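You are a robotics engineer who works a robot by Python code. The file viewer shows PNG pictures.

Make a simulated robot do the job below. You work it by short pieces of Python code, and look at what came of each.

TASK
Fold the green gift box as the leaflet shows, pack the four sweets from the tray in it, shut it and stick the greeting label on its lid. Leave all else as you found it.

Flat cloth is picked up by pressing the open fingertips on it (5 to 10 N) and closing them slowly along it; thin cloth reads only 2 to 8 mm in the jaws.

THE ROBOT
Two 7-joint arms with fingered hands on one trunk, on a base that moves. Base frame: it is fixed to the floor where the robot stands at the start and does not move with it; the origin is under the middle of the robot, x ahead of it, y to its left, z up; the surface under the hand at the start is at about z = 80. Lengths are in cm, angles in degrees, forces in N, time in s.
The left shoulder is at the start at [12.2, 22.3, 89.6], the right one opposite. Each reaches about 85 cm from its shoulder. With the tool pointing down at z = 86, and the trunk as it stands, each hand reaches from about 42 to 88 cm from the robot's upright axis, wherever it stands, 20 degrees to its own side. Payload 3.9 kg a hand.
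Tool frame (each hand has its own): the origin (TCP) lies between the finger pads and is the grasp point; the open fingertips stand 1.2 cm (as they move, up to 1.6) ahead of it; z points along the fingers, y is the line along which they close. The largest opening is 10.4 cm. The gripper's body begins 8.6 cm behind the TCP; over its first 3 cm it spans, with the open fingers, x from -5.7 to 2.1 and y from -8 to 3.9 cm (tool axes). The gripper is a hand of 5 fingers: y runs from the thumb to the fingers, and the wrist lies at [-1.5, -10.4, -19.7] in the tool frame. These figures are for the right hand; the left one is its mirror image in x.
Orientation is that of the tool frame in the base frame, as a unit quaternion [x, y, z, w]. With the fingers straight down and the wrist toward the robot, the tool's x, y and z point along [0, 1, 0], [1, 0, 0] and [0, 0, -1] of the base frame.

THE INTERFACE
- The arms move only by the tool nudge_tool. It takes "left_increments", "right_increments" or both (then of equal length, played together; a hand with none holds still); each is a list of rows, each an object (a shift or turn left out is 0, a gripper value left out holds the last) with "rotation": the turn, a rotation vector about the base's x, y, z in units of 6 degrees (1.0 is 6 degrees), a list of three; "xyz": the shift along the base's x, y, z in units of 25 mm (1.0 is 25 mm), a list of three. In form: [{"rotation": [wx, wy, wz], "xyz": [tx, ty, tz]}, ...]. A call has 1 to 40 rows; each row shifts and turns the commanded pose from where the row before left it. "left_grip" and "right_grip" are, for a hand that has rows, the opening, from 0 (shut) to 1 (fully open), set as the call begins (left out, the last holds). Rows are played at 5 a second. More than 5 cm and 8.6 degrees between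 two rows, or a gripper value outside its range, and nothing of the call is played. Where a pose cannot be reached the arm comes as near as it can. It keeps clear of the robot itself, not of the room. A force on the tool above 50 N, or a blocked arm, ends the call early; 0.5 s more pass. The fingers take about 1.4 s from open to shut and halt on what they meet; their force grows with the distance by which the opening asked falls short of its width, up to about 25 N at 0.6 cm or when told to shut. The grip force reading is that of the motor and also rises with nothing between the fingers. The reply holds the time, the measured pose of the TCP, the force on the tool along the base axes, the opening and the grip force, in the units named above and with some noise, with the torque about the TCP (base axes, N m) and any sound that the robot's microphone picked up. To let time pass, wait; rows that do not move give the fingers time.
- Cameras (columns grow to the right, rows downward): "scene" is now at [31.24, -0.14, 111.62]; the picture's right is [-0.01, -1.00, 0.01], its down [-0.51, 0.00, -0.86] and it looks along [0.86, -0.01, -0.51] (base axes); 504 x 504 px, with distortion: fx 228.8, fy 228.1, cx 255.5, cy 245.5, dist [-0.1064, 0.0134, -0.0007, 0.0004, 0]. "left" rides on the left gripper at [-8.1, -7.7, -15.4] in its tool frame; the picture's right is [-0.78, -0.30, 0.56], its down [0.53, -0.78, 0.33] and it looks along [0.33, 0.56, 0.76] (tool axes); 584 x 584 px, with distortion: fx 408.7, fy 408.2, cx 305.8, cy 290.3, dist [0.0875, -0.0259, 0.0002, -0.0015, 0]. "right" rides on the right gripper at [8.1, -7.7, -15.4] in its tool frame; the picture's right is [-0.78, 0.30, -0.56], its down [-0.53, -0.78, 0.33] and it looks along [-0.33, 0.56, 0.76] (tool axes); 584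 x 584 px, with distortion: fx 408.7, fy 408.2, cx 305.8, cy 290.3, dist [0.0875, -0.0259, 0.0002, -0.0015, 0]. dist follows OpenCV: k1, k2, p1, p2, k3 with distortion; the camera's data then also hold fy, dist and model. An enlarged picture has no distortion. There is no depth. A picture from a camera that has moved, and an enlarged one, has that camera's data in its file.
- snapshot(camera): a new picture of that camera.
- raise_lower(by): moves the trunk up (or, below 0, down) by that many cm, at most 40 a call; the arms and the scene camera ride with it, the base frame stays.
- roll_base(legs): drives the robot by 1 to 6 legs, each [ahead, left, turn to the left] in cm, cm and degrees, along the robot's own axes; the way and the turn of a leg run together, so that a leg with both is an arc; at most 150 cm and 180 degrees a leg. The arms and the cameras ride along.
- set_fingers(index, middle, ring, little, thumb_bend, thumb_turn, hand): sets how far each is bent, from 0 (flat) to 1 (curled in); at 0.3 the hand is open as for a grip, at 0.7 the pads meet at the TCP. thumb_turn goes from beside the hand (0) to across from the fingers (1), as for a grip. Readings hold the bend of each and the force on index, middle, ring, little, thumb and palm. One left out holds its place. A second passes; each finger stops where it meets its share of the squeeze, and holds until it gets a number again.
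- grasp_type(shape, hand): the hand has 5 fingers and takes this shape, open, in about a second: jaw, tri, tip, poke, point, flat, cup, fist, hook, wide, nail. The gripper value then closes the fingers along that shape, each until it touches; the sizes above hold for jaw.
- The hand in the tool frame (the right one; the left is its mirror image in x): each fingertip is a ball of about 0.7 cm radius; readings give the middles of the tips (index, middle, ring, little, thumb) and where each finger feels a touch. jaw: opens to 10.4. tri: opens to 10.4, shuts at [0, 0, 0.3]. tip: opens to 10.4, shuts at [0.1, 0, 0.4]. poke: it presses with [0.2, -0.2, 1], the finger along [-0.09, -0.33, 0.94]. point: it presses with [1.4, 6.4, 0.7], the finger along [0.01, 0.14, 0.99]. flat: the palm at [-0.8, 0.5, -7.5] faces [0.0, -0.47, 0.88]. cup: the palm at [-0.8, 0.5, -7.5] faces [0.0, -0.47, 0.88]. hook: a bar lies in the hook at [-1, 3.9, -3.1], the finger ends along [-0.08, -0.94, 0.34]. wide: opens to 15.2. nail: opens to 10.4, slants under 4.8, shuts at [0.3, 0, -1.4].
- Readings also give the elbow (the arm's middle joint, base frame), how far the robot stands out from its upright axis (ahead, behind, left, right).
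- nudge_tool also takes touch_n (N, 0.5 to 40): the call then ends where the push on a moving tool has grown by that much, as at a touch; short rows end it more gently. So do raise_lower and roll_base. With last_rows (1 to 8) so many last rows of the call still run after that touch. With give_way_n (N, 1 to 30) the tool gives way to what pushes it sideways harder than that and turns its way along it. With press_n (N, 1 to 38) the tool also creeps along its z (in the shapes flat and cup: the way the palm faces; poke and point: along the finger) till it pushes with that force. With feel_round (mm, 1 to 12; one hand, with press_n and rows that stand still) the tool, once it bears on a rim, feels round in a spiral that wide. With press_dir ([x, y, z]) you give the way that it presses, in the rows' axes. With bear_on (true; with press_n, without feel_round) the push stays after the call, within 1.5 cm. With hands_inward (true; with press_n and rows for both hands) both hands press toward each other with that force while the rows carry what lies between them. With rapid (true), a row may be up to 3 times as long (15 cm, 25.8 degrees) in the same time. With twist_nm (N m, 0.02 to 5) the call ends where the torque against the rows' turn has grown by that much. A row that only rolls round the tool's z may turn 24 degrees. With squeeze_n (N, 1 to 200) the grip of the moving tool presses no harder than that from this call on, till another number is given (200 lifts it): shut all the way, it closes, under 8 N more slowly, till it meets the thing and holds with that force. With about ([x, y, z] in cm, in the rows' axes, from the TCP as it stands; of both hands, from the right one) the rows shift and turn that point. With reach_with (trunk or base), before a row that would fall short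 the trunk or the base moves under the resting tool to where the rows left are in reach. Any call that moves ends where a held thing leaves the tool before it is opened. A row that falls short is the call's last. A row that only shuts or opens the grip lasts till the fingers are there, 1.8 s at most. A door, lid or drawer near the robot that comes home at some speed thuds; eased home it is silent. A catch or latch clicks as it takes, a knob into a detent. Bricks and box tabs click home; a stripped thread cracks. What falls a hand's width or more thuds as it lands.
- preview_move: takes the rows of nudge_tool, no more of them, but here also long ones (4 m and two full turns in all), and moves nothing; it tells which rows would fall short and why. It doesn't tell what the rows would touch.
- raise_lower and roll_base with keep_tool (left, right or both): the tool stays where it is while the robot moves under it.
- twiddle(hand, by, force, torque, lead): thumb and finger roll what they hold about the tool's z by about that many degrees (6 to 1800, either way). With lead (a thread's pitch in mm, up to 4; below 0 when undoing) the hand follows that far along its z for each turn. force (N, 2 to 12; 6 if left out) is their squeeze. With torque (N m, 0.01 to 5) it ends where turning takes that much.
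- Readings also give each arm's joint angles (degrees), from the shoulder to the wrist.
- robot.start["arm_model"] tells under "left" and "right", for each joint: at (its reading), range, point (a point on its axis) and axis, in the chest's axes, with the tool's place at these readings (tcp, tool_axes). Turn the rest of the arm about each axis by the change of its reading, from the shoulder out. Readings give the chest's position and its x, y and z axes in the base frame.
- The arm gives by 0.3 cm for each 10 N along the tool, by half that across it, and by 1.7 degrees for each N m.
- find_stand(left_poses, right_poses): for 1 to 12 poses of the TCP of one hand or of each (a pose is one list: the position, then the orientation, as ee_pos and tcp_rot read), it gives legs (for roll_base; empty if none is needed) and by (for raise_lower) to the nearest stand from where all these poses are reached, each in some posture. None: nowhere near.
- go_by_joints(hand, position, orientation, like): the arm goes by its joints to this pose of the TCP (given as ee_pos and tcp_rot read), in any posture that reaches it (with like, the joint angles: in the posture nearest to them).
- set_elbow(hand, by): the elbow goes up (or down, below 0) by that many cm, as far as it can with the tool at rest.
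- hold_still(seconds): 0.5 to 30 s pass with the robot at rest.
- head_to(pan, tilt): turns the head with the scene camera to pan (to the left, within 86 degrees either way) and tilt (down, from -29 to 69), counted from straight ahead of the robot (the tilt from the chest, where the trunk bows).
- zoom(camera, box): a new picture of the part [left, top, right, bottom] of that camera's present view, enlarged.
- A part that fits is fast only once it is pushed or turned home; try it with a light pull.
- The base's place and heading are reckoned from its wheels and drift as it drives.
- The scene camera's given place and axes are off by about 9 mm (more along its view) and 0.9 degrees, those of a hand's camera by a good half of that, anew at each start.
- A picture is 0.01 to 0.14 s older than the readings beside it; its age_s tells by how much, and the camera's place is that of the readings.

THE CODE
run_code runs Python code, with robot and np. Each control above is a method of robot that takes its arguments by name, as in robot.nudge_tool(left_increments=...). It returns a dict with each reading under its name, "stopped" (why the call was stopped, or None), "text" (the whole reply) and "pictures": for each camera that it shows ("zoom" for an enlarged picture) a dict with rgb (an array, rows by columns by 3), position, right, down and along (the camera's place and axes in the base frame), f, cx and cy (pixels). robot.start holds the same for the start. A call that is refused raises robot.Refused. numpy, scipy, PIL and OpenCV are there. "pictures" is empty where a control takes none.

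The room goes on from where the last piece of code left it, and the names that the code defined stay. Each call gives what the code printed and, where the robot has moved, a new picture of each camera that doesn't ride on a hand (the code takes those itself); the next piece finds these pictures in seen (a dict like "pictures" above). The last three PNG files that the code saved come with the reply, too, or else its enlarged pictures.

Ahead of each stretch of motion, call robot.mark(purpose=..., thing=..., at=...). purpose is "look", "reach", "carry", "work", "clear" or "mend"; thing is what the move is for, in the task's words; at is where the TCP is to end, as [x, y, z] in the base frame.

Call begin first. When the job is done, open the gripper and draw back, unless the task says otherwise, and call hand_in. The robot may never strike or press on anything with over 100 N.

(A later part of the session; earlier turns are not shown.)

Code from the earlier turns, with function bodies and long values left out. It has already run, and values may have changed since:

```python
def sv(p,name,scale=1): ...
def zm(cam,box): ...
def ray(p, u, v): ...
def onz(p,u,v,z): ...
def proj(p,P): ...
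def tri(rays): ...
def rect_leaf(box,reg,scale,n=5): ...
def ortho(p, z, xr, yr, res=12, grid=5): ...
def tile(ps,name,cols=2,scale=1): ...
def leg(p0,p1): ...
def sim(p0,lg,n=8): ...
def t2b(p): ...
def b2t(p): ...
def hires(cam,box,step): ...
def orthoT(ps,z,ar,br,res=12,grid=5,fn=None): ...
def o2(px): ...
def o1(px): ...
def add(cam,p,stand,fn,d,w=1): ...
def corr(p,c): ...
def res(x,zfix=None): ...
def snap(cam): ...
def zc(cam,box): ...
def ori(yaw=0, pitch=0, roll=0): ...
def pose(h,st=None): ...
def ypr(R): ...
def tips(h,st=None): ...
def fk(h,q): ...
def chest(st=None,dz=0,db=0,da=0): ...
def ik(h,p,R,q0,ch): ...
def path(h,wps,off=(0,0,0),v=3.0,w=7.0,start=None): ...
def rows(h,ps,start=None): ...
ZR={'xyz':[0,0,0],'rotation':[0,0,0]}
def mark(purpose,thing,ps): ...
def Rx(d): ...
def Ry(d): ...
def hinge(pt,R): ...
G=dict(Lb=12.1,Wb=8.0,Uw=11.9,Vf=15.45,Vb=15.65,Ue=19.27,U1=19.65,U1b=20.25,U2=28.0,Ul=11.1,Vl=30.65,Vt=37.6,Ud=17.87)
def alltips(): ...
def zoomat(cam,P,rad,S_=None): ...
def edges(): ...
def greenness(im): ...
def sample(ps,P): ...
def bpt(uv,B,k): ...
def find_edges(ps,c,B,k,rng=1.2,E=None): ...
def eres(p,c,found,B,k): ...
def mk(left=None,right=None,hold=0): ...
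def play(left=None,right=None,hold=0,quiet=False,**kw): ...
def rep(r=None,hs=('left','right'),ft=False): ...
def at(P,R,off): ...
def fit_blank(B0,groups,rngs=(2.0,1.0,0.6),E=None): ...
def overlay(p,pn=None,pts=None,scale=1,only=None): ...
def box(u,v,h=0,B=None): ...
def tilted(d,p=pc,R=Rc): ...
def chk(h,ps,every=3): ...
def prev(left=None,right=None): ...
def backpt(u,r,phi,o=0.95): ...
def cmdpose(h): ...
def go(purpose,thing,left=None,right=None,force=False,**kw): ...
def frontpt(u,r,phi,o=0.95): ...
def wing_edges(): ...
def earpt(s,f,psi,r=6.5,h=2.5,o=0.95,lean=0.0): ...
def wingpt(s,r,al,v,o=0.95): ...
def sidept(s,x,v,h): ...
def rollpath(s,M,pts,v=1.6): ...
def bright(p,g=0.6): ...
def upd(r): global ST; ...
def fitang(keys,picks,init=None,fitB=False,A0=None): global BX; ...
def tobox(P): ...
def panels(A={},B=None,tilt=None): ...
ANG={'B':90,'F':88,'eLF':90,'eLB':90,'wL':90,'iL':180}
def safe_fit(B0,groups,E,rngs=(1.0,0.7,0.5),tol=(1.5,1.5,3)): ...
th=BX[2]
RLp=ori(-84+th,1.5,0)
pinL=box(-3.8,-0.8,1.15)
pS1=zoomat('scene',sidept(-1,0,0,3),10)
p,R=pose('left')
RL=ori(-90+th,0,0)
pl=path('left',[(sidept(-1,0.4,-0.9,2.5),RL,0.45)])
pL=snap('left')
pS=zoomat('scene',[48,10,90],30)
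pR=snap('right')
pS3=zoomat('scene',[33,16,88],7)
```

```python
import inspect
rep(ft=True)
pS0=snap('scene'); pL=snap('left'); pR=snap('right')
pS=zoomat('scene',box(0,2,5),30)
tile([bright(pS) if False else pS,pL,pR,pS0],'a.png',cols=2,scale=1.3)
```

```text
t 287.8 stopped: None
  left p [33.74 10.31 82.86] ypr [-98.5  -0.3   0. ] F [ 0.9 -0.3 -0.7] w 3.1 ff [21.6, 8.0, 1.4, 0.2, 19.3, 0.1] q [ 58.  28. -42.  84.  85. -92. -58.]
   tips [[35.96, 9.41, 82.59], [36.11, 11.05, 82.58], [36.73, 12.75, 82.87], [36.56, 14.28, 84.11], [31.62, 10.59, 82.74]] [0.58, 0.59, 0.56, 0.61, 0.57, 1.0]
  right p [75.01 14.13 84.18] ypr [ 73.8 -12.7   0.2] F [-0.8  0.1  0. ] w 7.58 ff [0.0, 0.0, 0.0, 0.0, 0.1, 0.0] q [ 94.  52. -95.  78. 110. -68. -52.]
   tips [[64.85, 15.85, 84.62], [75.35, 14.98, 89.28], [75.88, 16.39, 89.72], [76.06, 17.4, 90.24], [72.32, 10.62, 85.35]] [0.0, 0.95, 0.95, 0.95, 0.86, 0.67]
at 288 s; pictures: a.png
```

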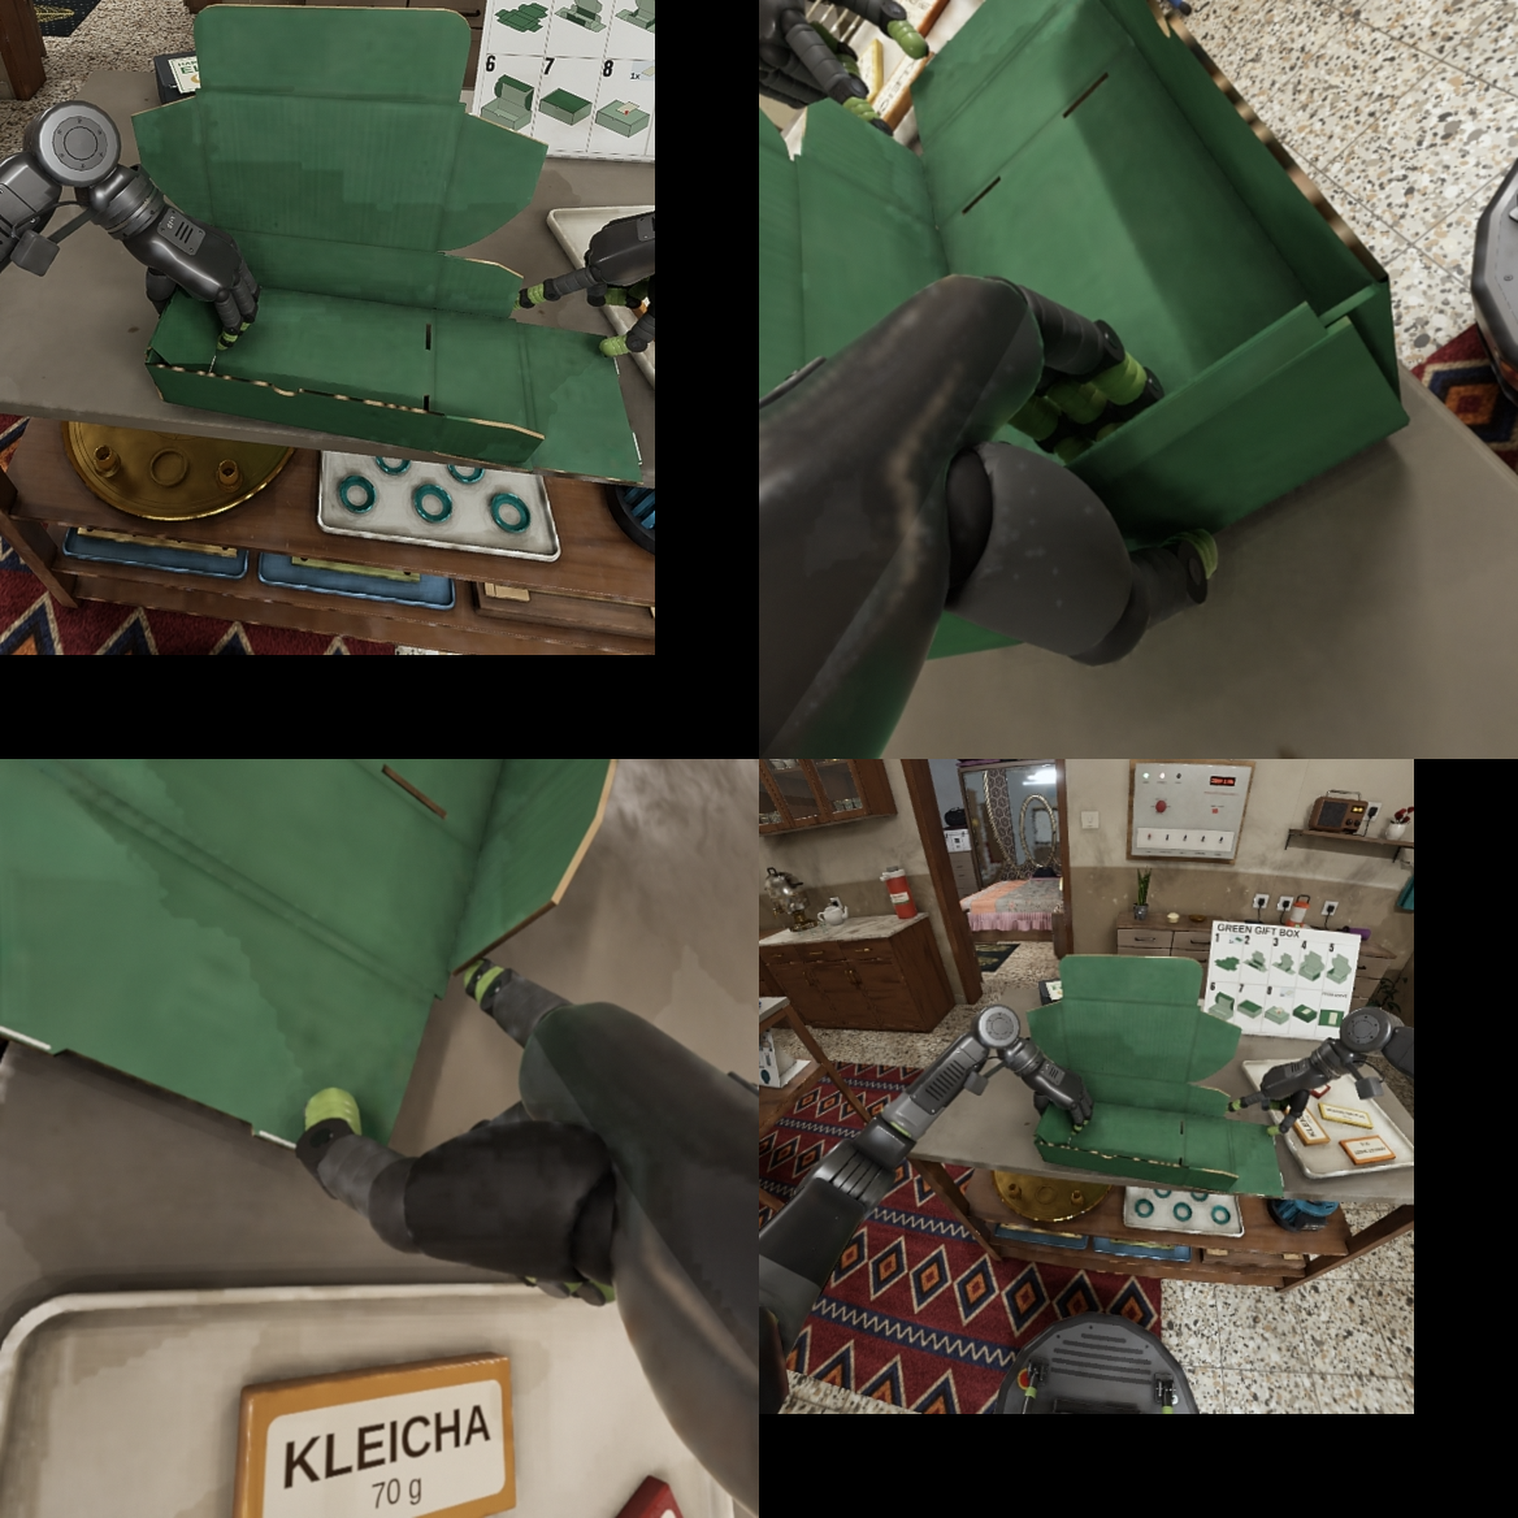

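```python
S=1.3
picks=[(pS,S,0,0,'F',3,(146,365)),(pS,S,0,0,'F',0,(166,401)),(pS,S,0,0,'eRF',2,(543,437)),(pS,S,0,0,'dL',4,(133,115)),(pS,S,0,0,'dR',4,(548,145)),
(pS,S,0,0,'iR',1,(641,480)),(pS,S,0,0,'sRB',2,(430,324)),(pS,S,0,0,'sRB',1,(430,349)),(pS,S,0,0,'sRF',1,(429,396)),
(pR,S,0,759,'eRB',2,(556,903)),(pR,S,0,759,'eRB',1,(452,974)),(pR,S,0,759,'sRB',2,(440,818)),(pR,S,0,759,'sRB',1,(383,770)),
(pL,S,759,0,'sRB',2,(963,211)),(pL,S,759,0,'sRB',1,(998,177)),(pL,S,759,0,'sRF',1,(1063,113)),(pL,S,759,0,'sRF',2,(1105,73))]
BX=np.array([45.7,10.8,-3.])
A=fitang(['B','F','lid','eRF','eRB'],picks,init=[82,82,0,0,0],fitB=True)
A['iL']=150
pn=panels(A)
tile([overlay(p,pn,alltips() if False else None,1.3) for p in (pS,pL,pR)],'a.png',cols=2)
print(G)
```

```text
{'B': 79.4, 'F': 92.1, 'lid': 1.2, 'eRF': -9.8, 'eRB': -0.6} [44.67  9.82 -1.25] res [13. 14.  3.  6. 24. 27. 13. 11.  6. 71. 39. 41. 53. 51. 50. 53. 52.]
{'Lb': 12.1, 'Wb': 8.0, 'Uw': 11.9, 'Vf': 15.45, 'Vb': 15.65, 'Ue': 19.27, 'U1': 19.85, 'U1b': 20.45, 'U2': 28.0, 'Ul': 11.1, 'Vl': 30.65, 'Vt': 37.6, 'Ud': 17.87}
at 288 s; pictures: a.png
```

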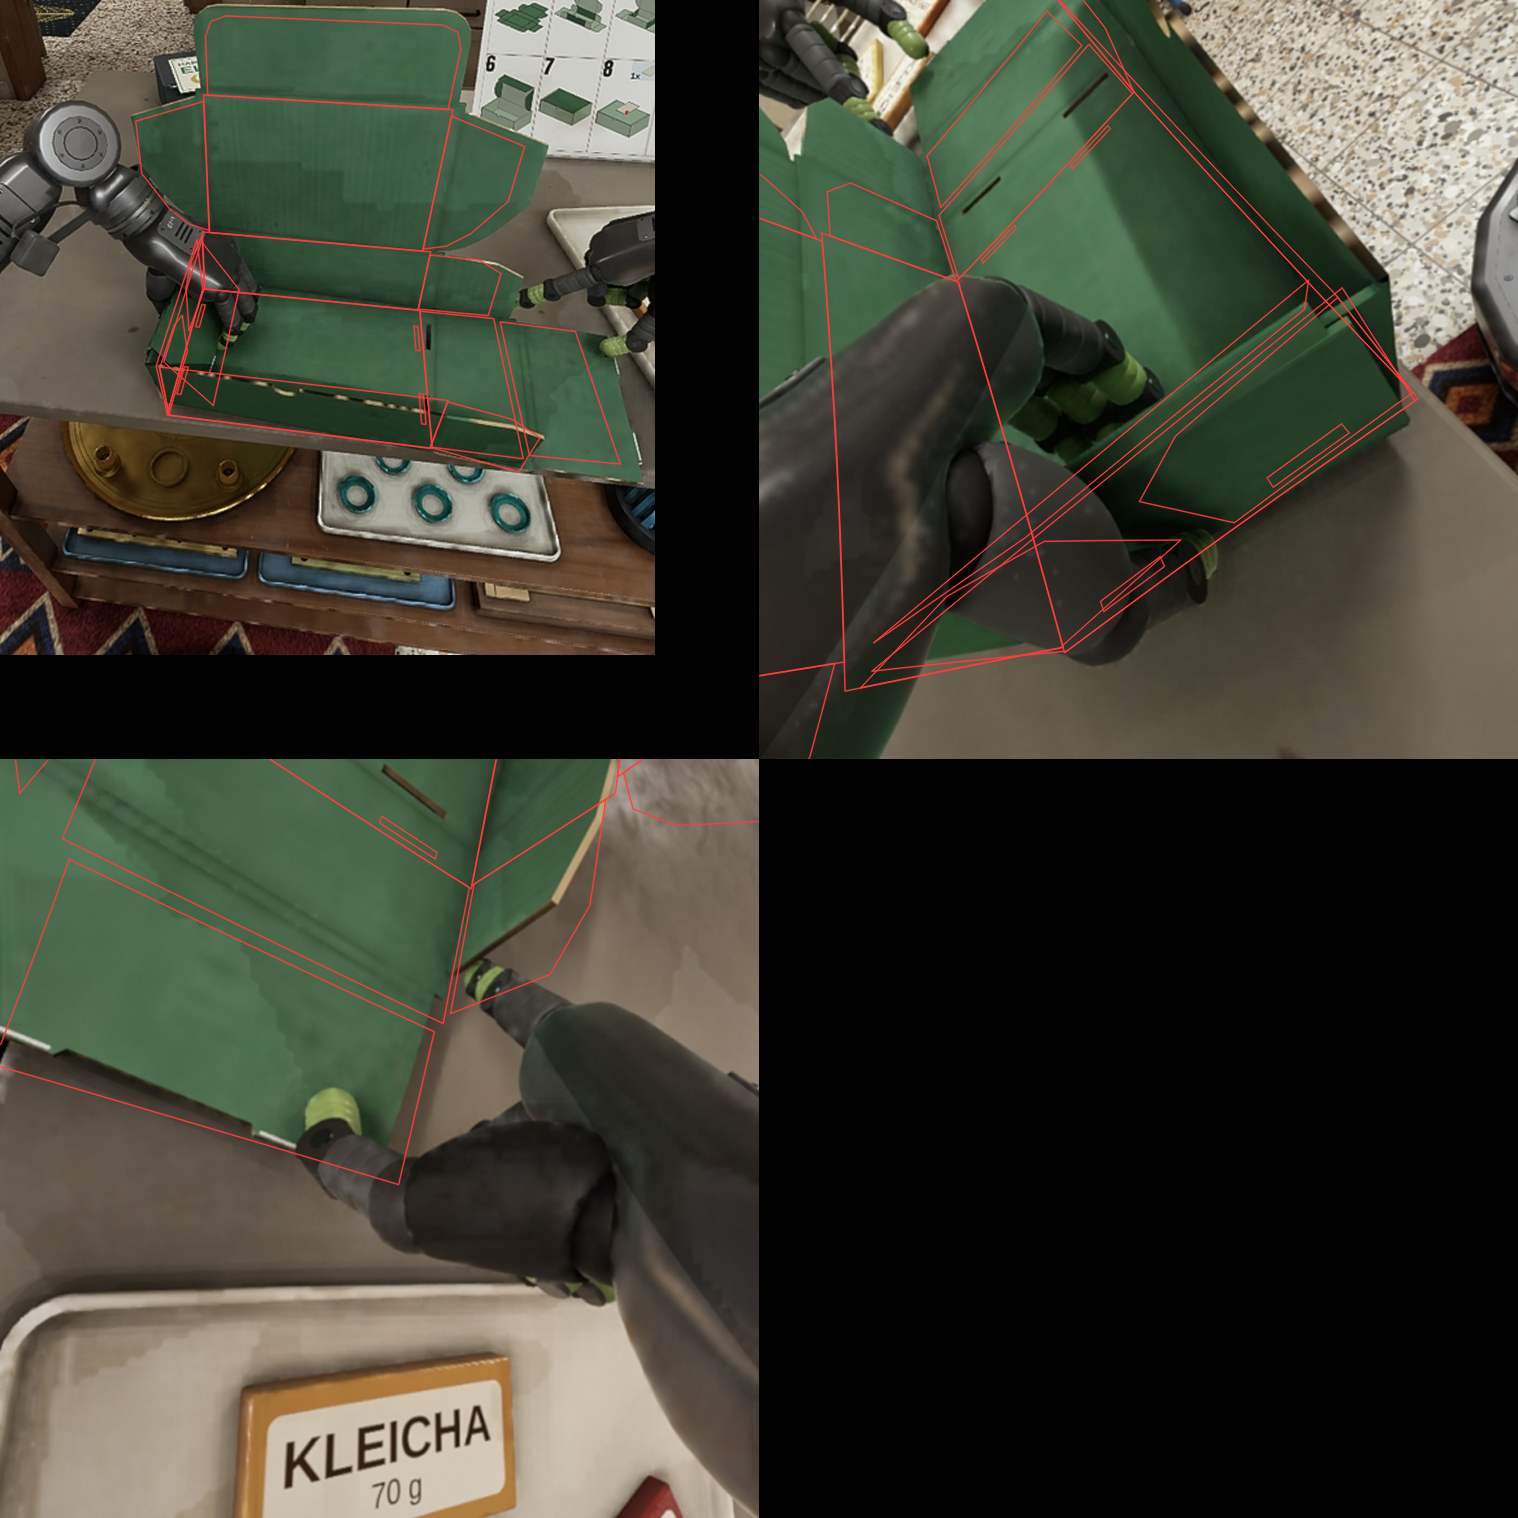

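```python
BX=np.array([45.7,10.8,-3.])
A=fitang(['B','F','lid','eRF','eRB','ry','rx','dz','wR'],picks,init=[82,82,0,0,0,-4,0,1,-3],fitB=True)
A['iL']=150
pn=panels(A)
tile([overlay(p,pn,None,1.3) for p in (pS,pL,pR)],'a.png',cols=2)
```

```text
{'B': 87.3, 'F': 84.6, 'lid': -3.0, 'eRF': 3.7, 'eRB': -2.8, 'ry': -3.4, 'rx': 2.4, 'dz': 1.8, 'wR': 0.5} [44.93  9.43 -6.75] res [ 1.  1.  1.  3.  3.  2.  2.  1.  2.  1. 11.  5. 11.  5.  2.  5.  4.]
at 288 s; pictures: a.png
```

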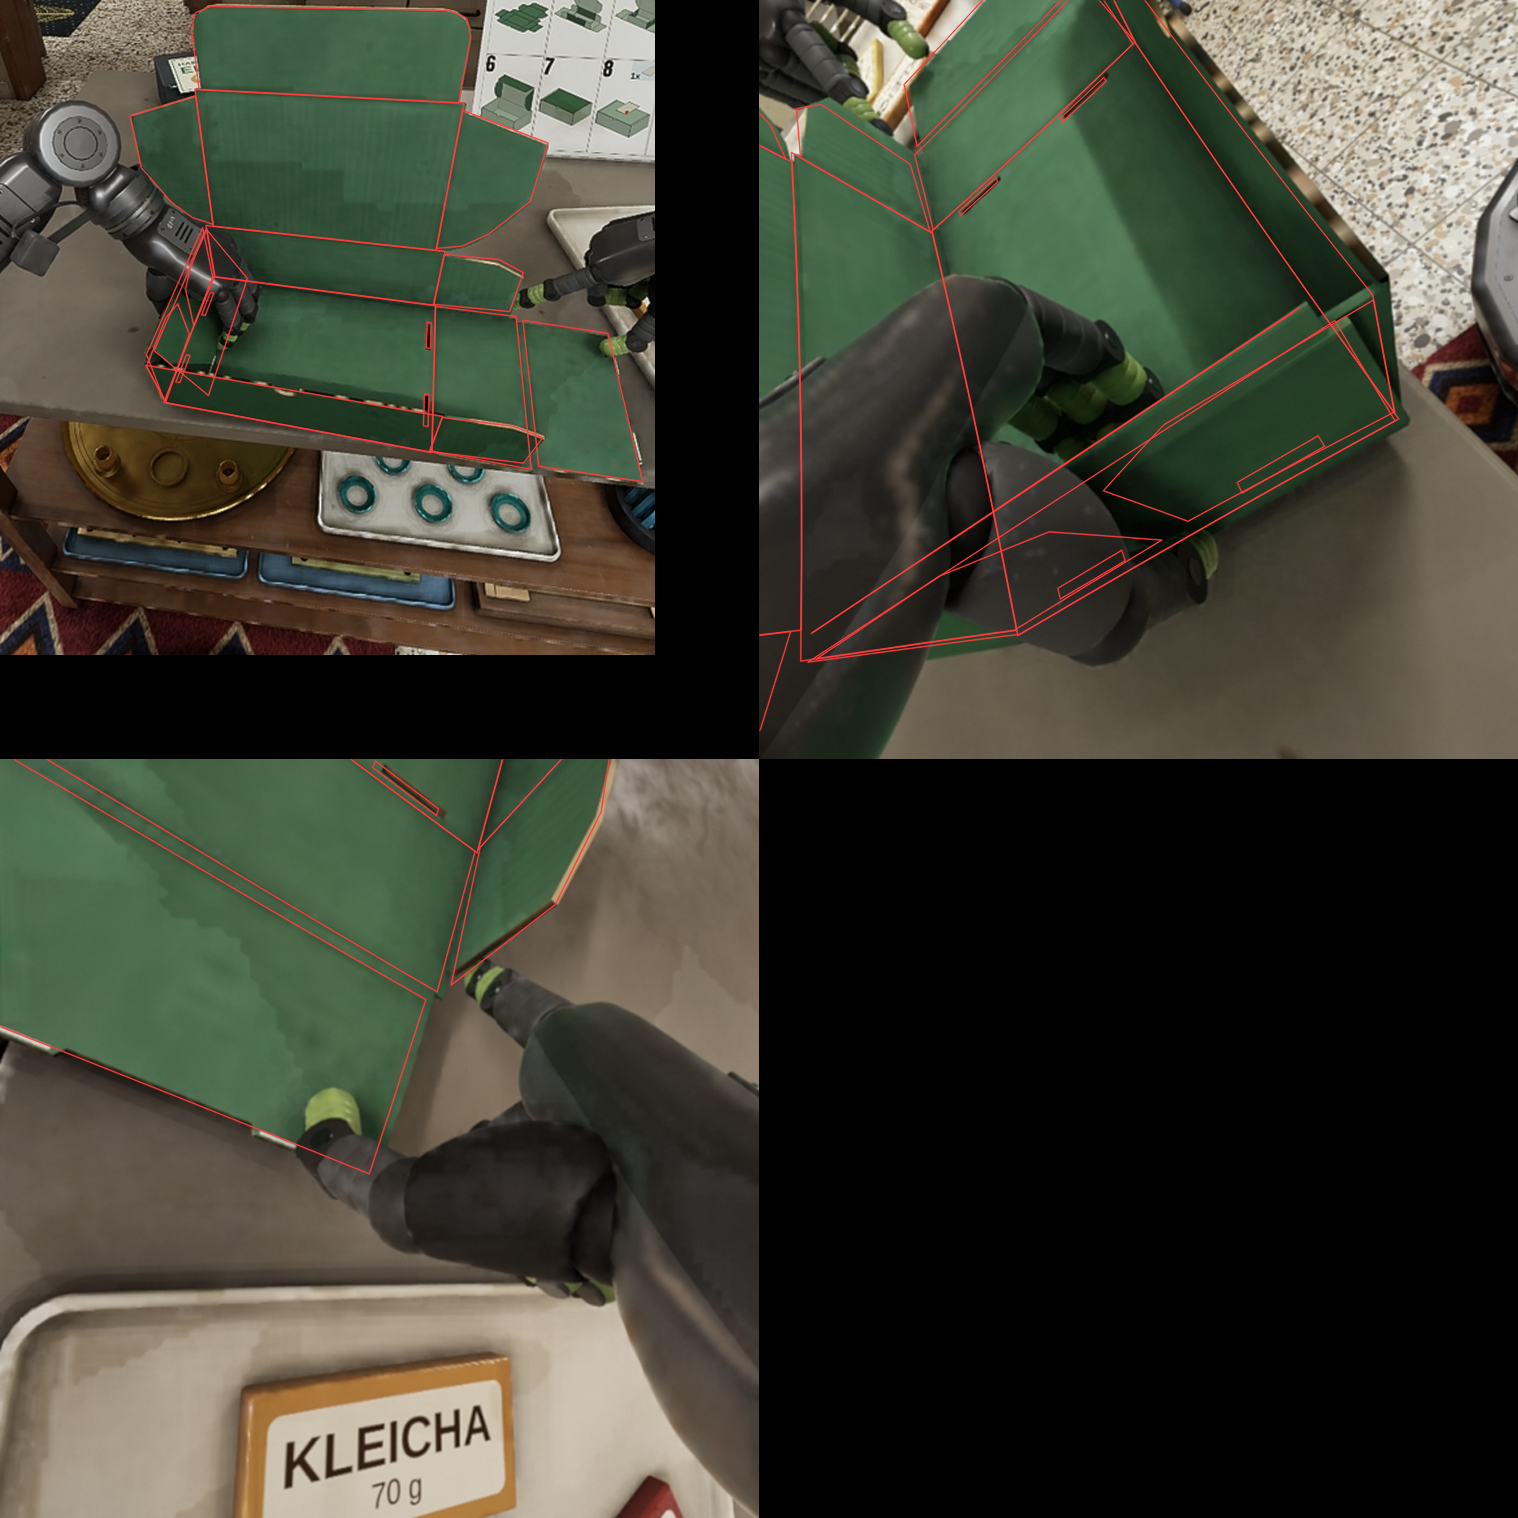

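```python
z1=zc('left',[380,180,520,340]); z2=zoomat('scene',box(-10,-3,4),9)
z3=zc('left',[400,205,470,275])
tile([bright(z1),bright(z2),bright(z3)],'a.png',cols=2,scale=1.3)
```

```text
at 288 s; pictures: a.png
```

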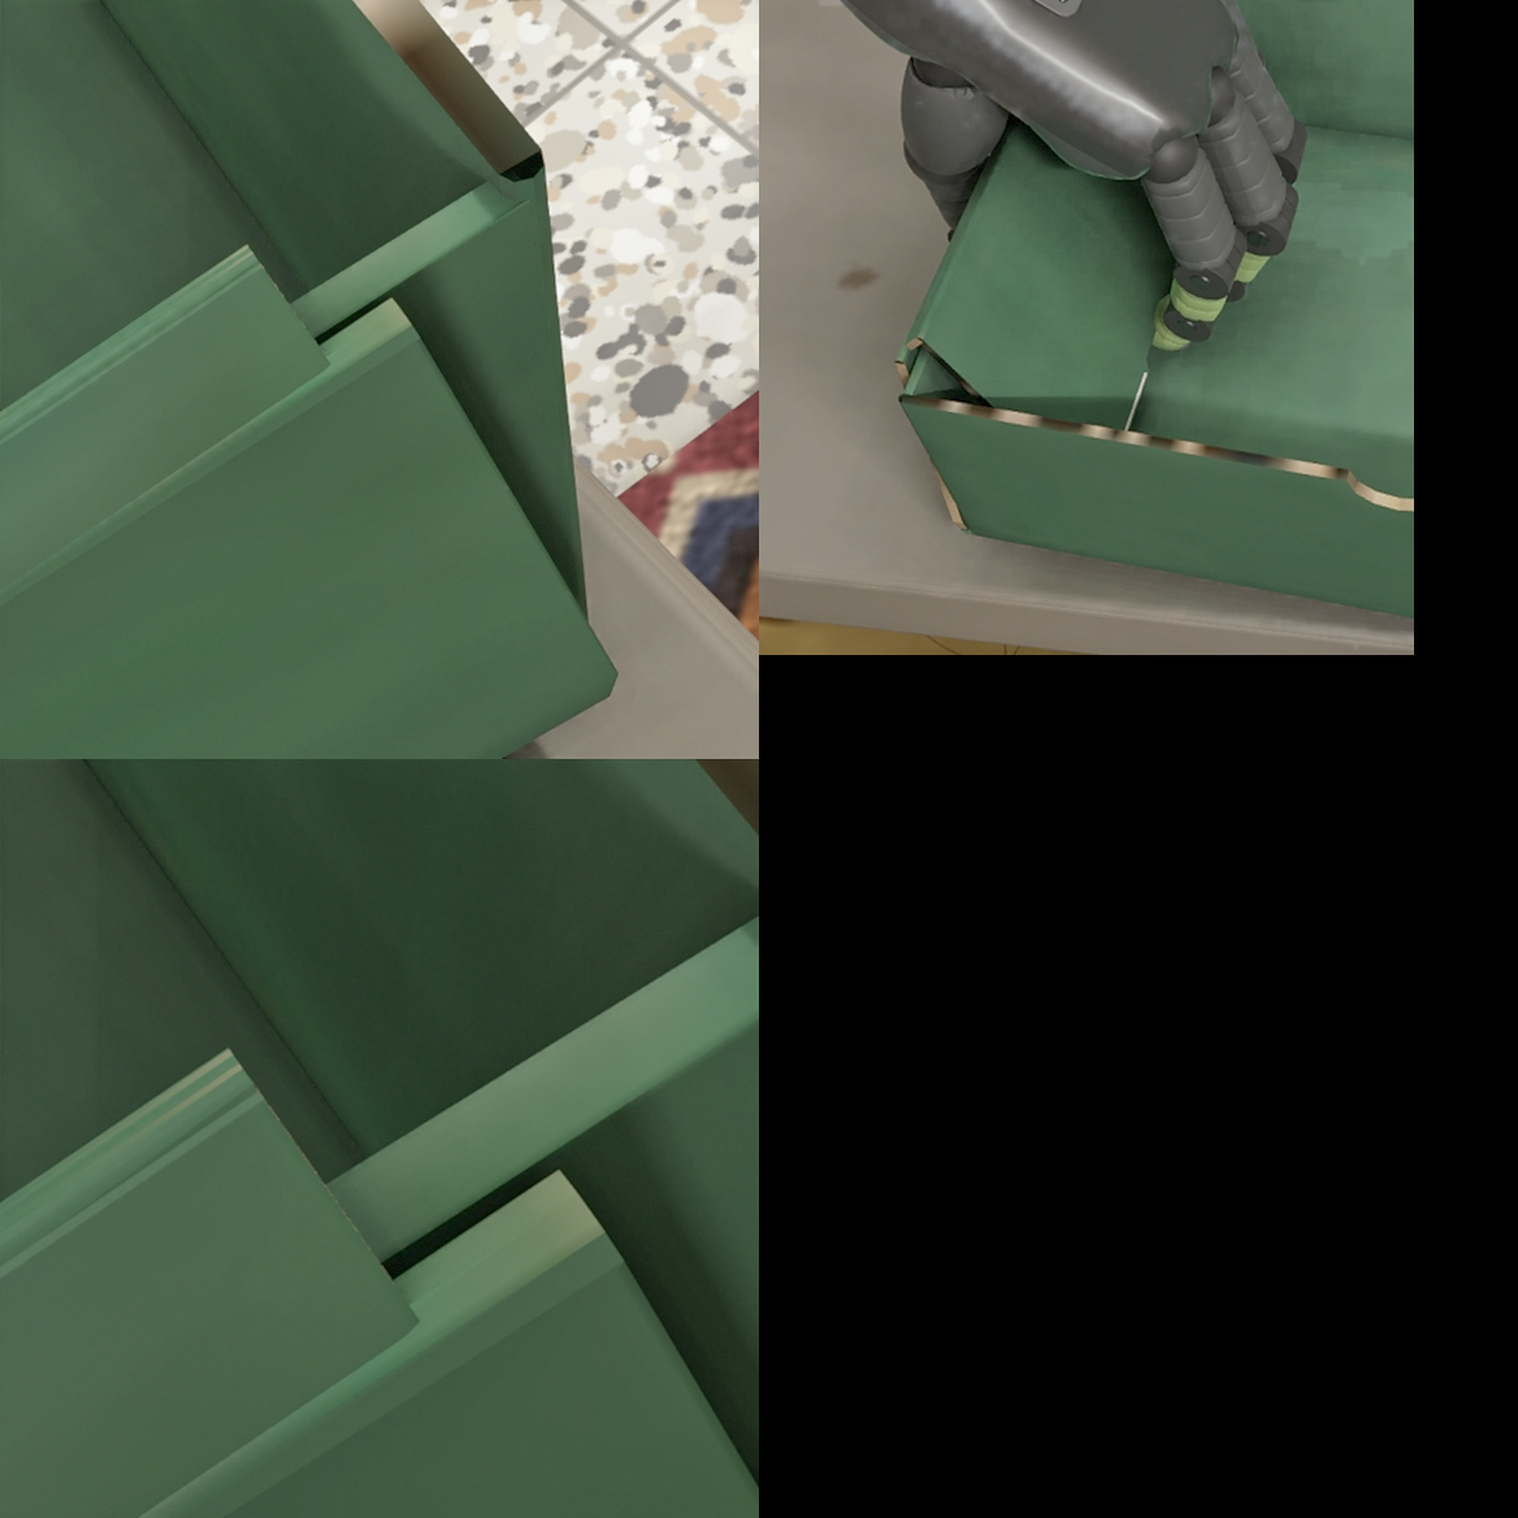

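```python
Pc=pn['wL'][1]
print(Pc)
z4=zoomat('scene',Pc+[0.3,0.5,-0.3],2.2)
z5=zoomat('scene',Pc+[1.5,1,-2],5)
tile([bright(z4),bright(z5)],'a.png',cols=2,scale=1.5)
print(z4['f'],z4['rgb'].shape)
```

```text
[31.29  2.67 88.82]
2766.2 (504, 504, 3)
at 288 s; pictures: a.png
```

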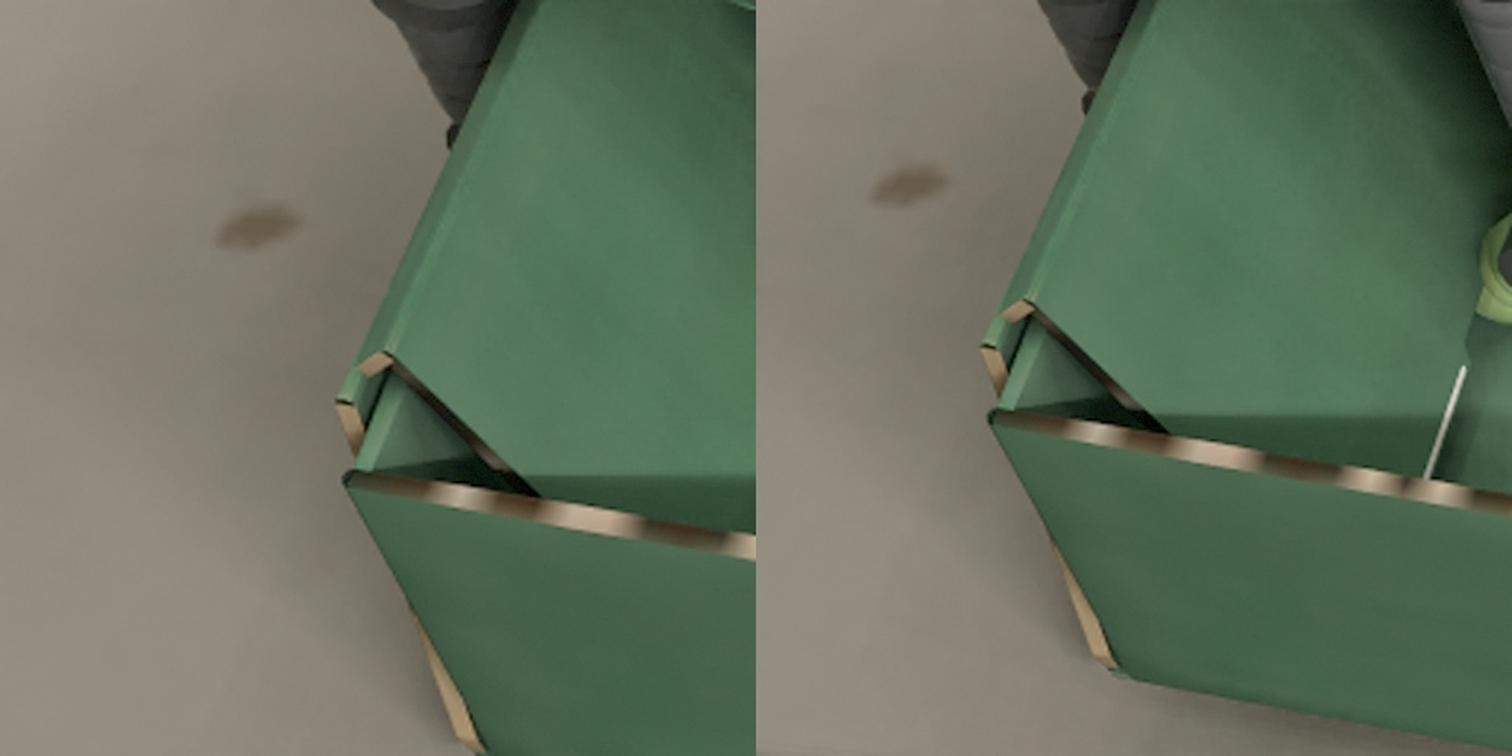

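```python
p,R=pose('left')
mark('mend','green gift box',[(p,R)])
r=upd(robot.nudge_tool(left_increments=[ZR]*3,left_grip=0.42)); rep(r,ft=True)
pS=zoomat('scene',box(0,2,5),30); pL=snap('left'); pR=snap('right')
z5=zoomat('scene',Pc+[1.5,1,-2],6)
tile([pS,pL,pR,bright(z5)],'a.png',cols=2,scale=1.3)
```

```text
t 289.8 stopped: None
  left p [33.73 10.31 82.86] ypr [-98.5  -0.2   0.1] F [-0.3 -1.   0.9] w 3.63 ff [4.1, 2.1, 0.0, 0.0, 4.1, 0.0] q [ 58.  28. -42.  84.  85. -92. -58.]
   tips [[36.22, 9.29, 82.47], [36.56, 11.0, 82.49], [36.73, 12.62, 82.86], [36.88, 14.05, 84.06], [31.72, 10.56, 82.62]] [0.56, 0.55, 0.56, 0.58, 0.58, 1.0]
  right p [75.01 14.13 84.17] ypr [ 73.8 -12.7   0.2] F [-1.1  0.6  0.2] w 7.67 ff [0.0, 0.1, 0.1, 0.0, 0.1, 0.0] q [ 94.  52. -95.  78. 110. -68. -52.]
   tips [[64.8, 15.92, 84.67], [75.35, 14.98, 89.27], [75.88, 16.39, 89.71], [76.06, 17.4, 90.23], [72.32, 10.62, 85.34]] [0.0, 0.95, 0.95, 0.95, 0.86, 0.67]
at 290 s; pictures: scene, a.png
```

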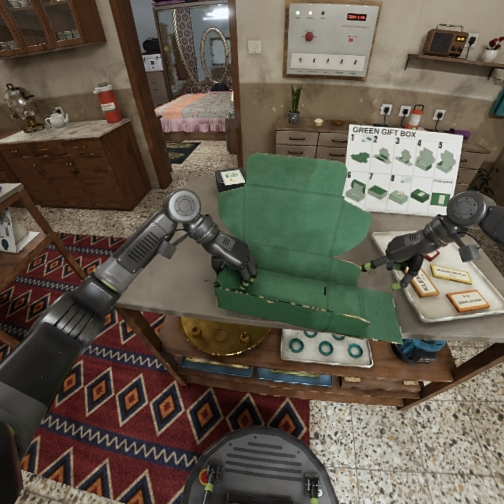

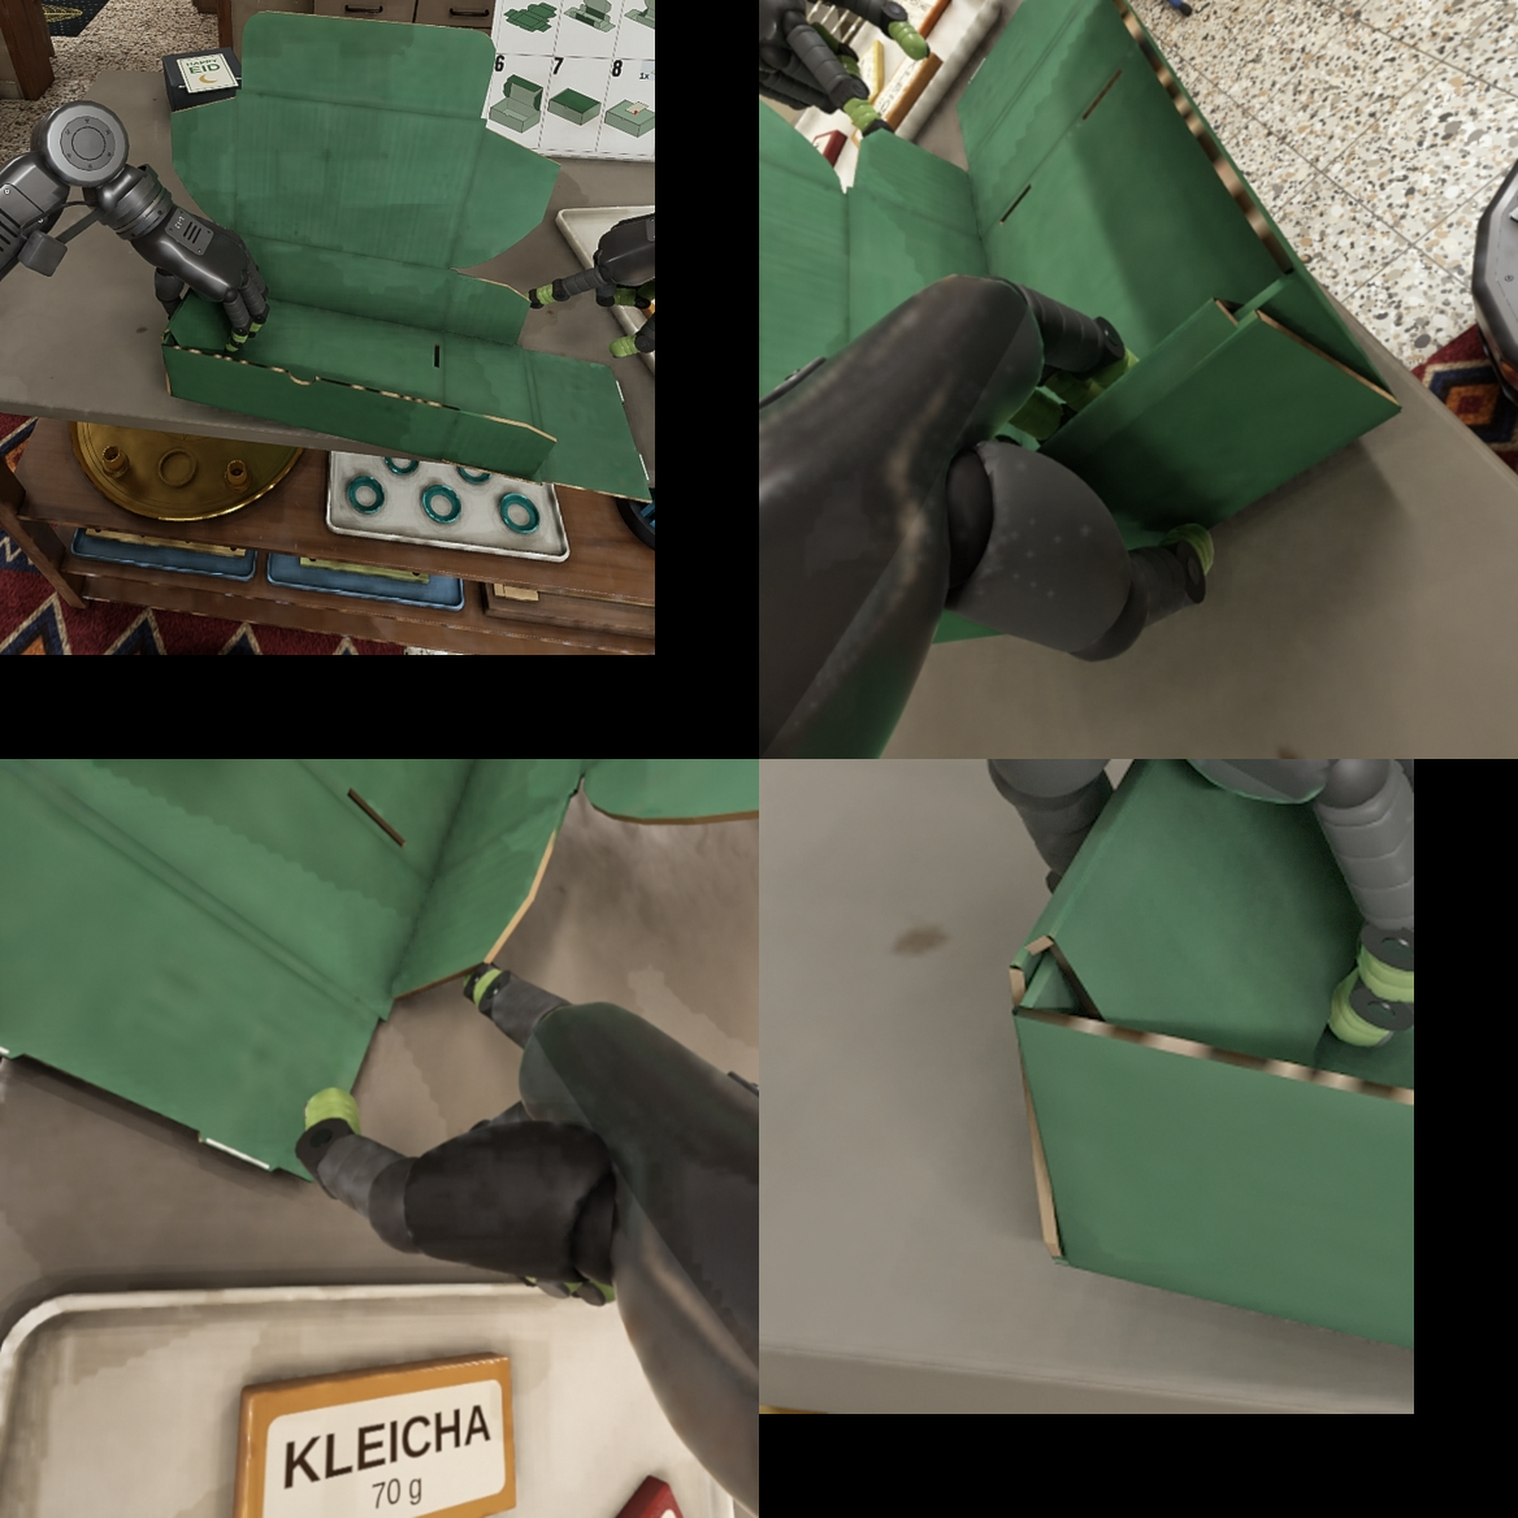

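```python
picks=[(pS,S,0,0,'F',3,(163,345)),(pS,S,0,0,'F',0,(171,396)),(pS,S,0,0,'eRF',2,(556,440)),(pS,S,0,0,'dL',4,(171,113)),(pS,S,0,0,'dR',4,(560,166)),
(pS,S,0,0,'sRB',2,(437,346)),(pS,S,0,0,'sRB',1,(437,366)),(pS,S,0,0,'iR',2,(616,367)),
(pR,S,0,759,'eRB',2,(487,962)),(pR,S,0,759,'eRB',1,(393,1000)),(pR,S,0,759,'sRB',2,(402,843)),(pR,S,0,759,'sRB',1,(350,791)),
(pL,S,759,0,'sRB',2,(1002,221)),(pL,S,759,0,'sRB',1,(1029,186)),(pL,S,759,0,'sRF',1,(1085,117)),(pL,S,759,0,'sRF',2,(1118,71)),(pL,S,759,0,'wL',0,(1399,408)),(pL,S,759,0,'wL',1,(1258,312)),(pL,S,759,0,'F',3,(1290,272))]
A=fitang(['B','F','lid','eRF','eRB','ry','rx','dz','wR','wL'],picks,init=[82,82,0,0,0,4,-4,1,3,90],fitB=True)
A['iL']=150
pn=panels(A); print(pn['base'])
tile([overlay(p,pn,None,1.3) for p in (pS,pL,pR)],'a.png',cols=2)
```

```text
{'B': 86.5, 'F': 85.0, 'lid': -1.2, 'eRF': 3.5, 'eRB': -1.7, 'ry': 0.1, 'rx': -6.8, 'dz': 1.2, 'wR': -0.2, 'wL': 88.1} [44.94  8.84 -7.85] res [ 4.  1.  2.  6.  2.  4.  1. 10.  3.  6.  8. 12.  5.  2.  5.  2.  6.  0.  1.]
[[31.65  2.51 82.47]
 [56.03 -0.85 82.41]
 [58.23 15.16 80.49]
 [33.85 18.52 80.56]]
at 290 s; pictures: a.png
```

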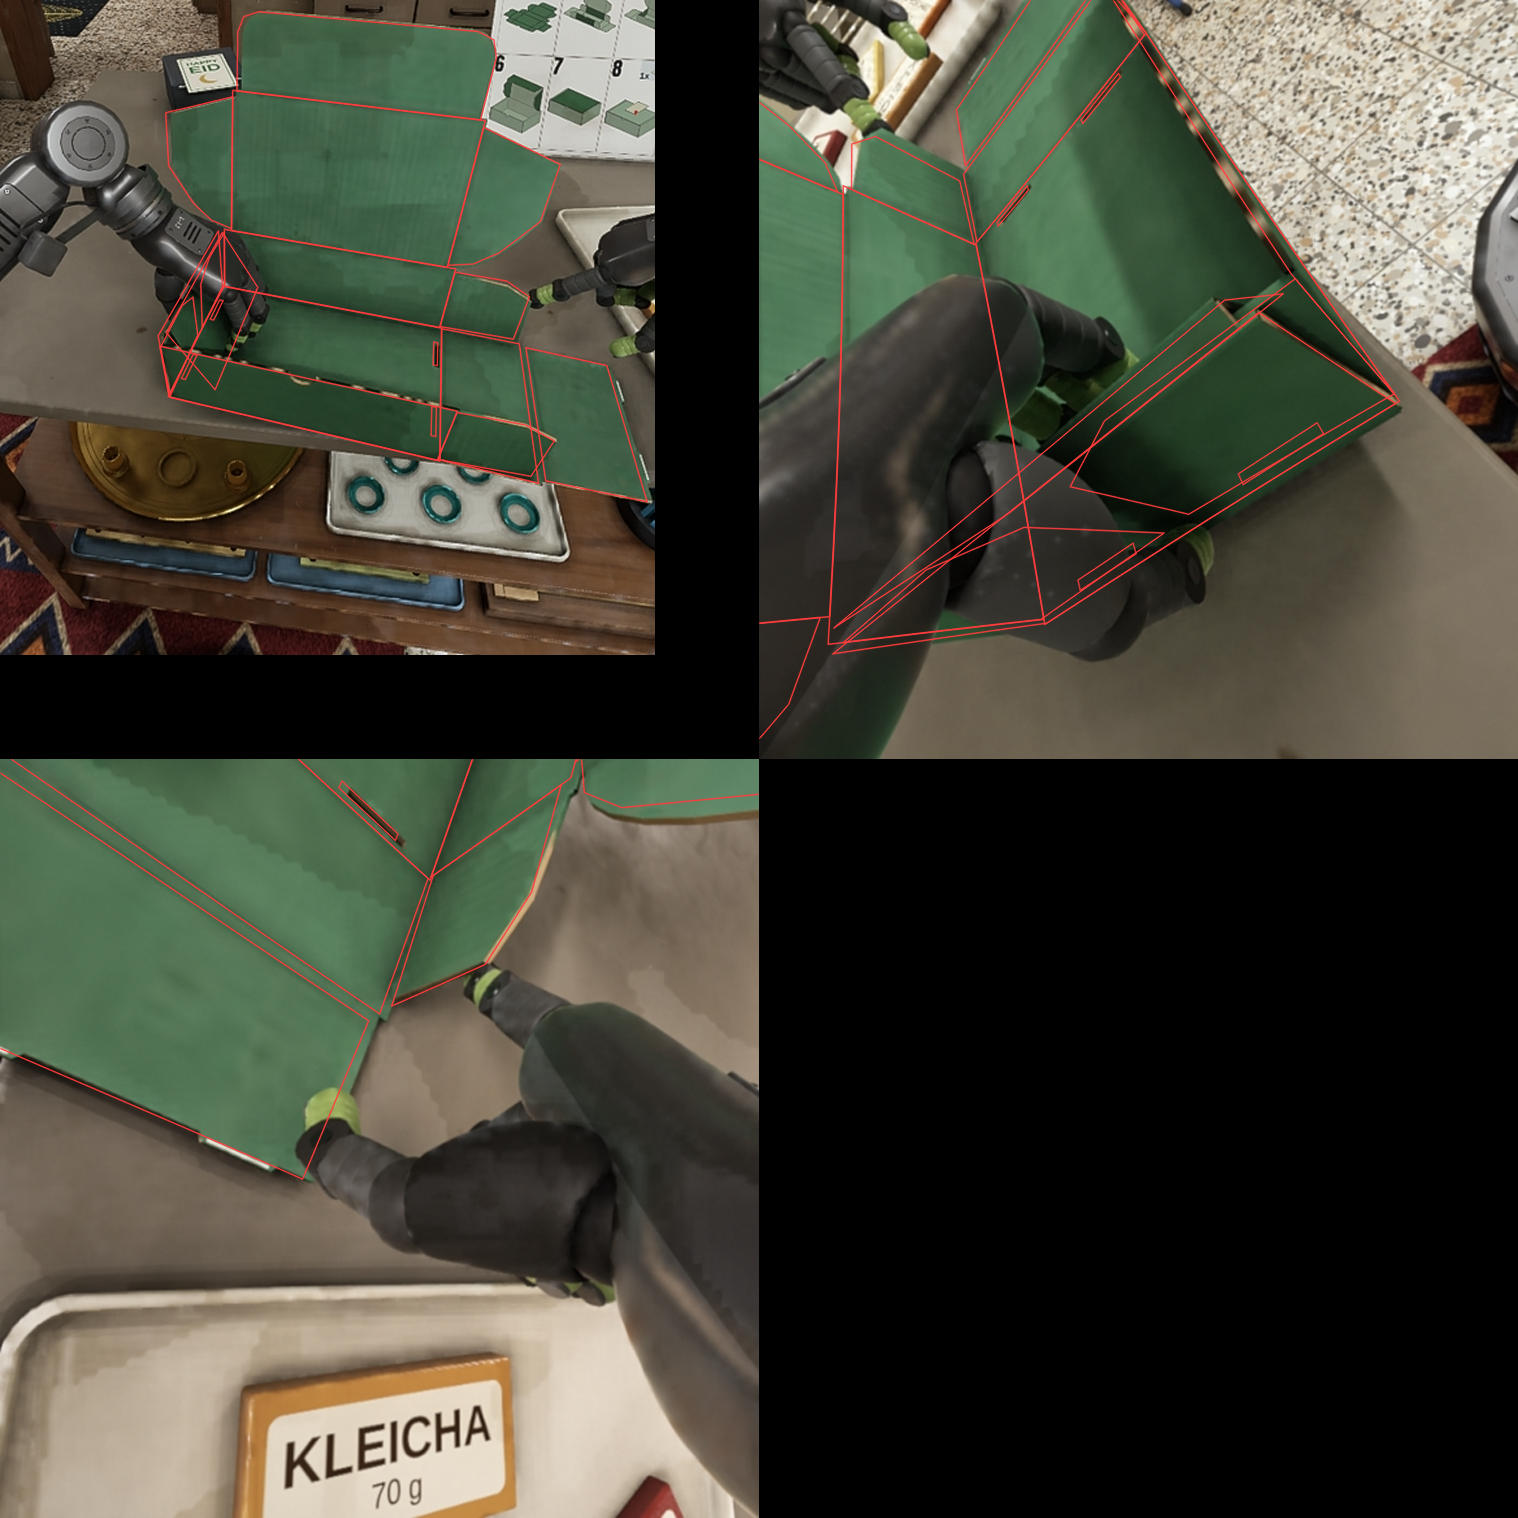

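```python
r=robot.snapshot(camera='left'); print(r['text'][:2500])
z2=zoomat('scene',np.array([35,8,84.]),6)
z1=zc('left',[180,200,400,420])
tile([bright(z2),bright(z1)],'a.png',cols=2,scale=1.3)
```

```text
taken
at 290 s; pictures: a.png
```

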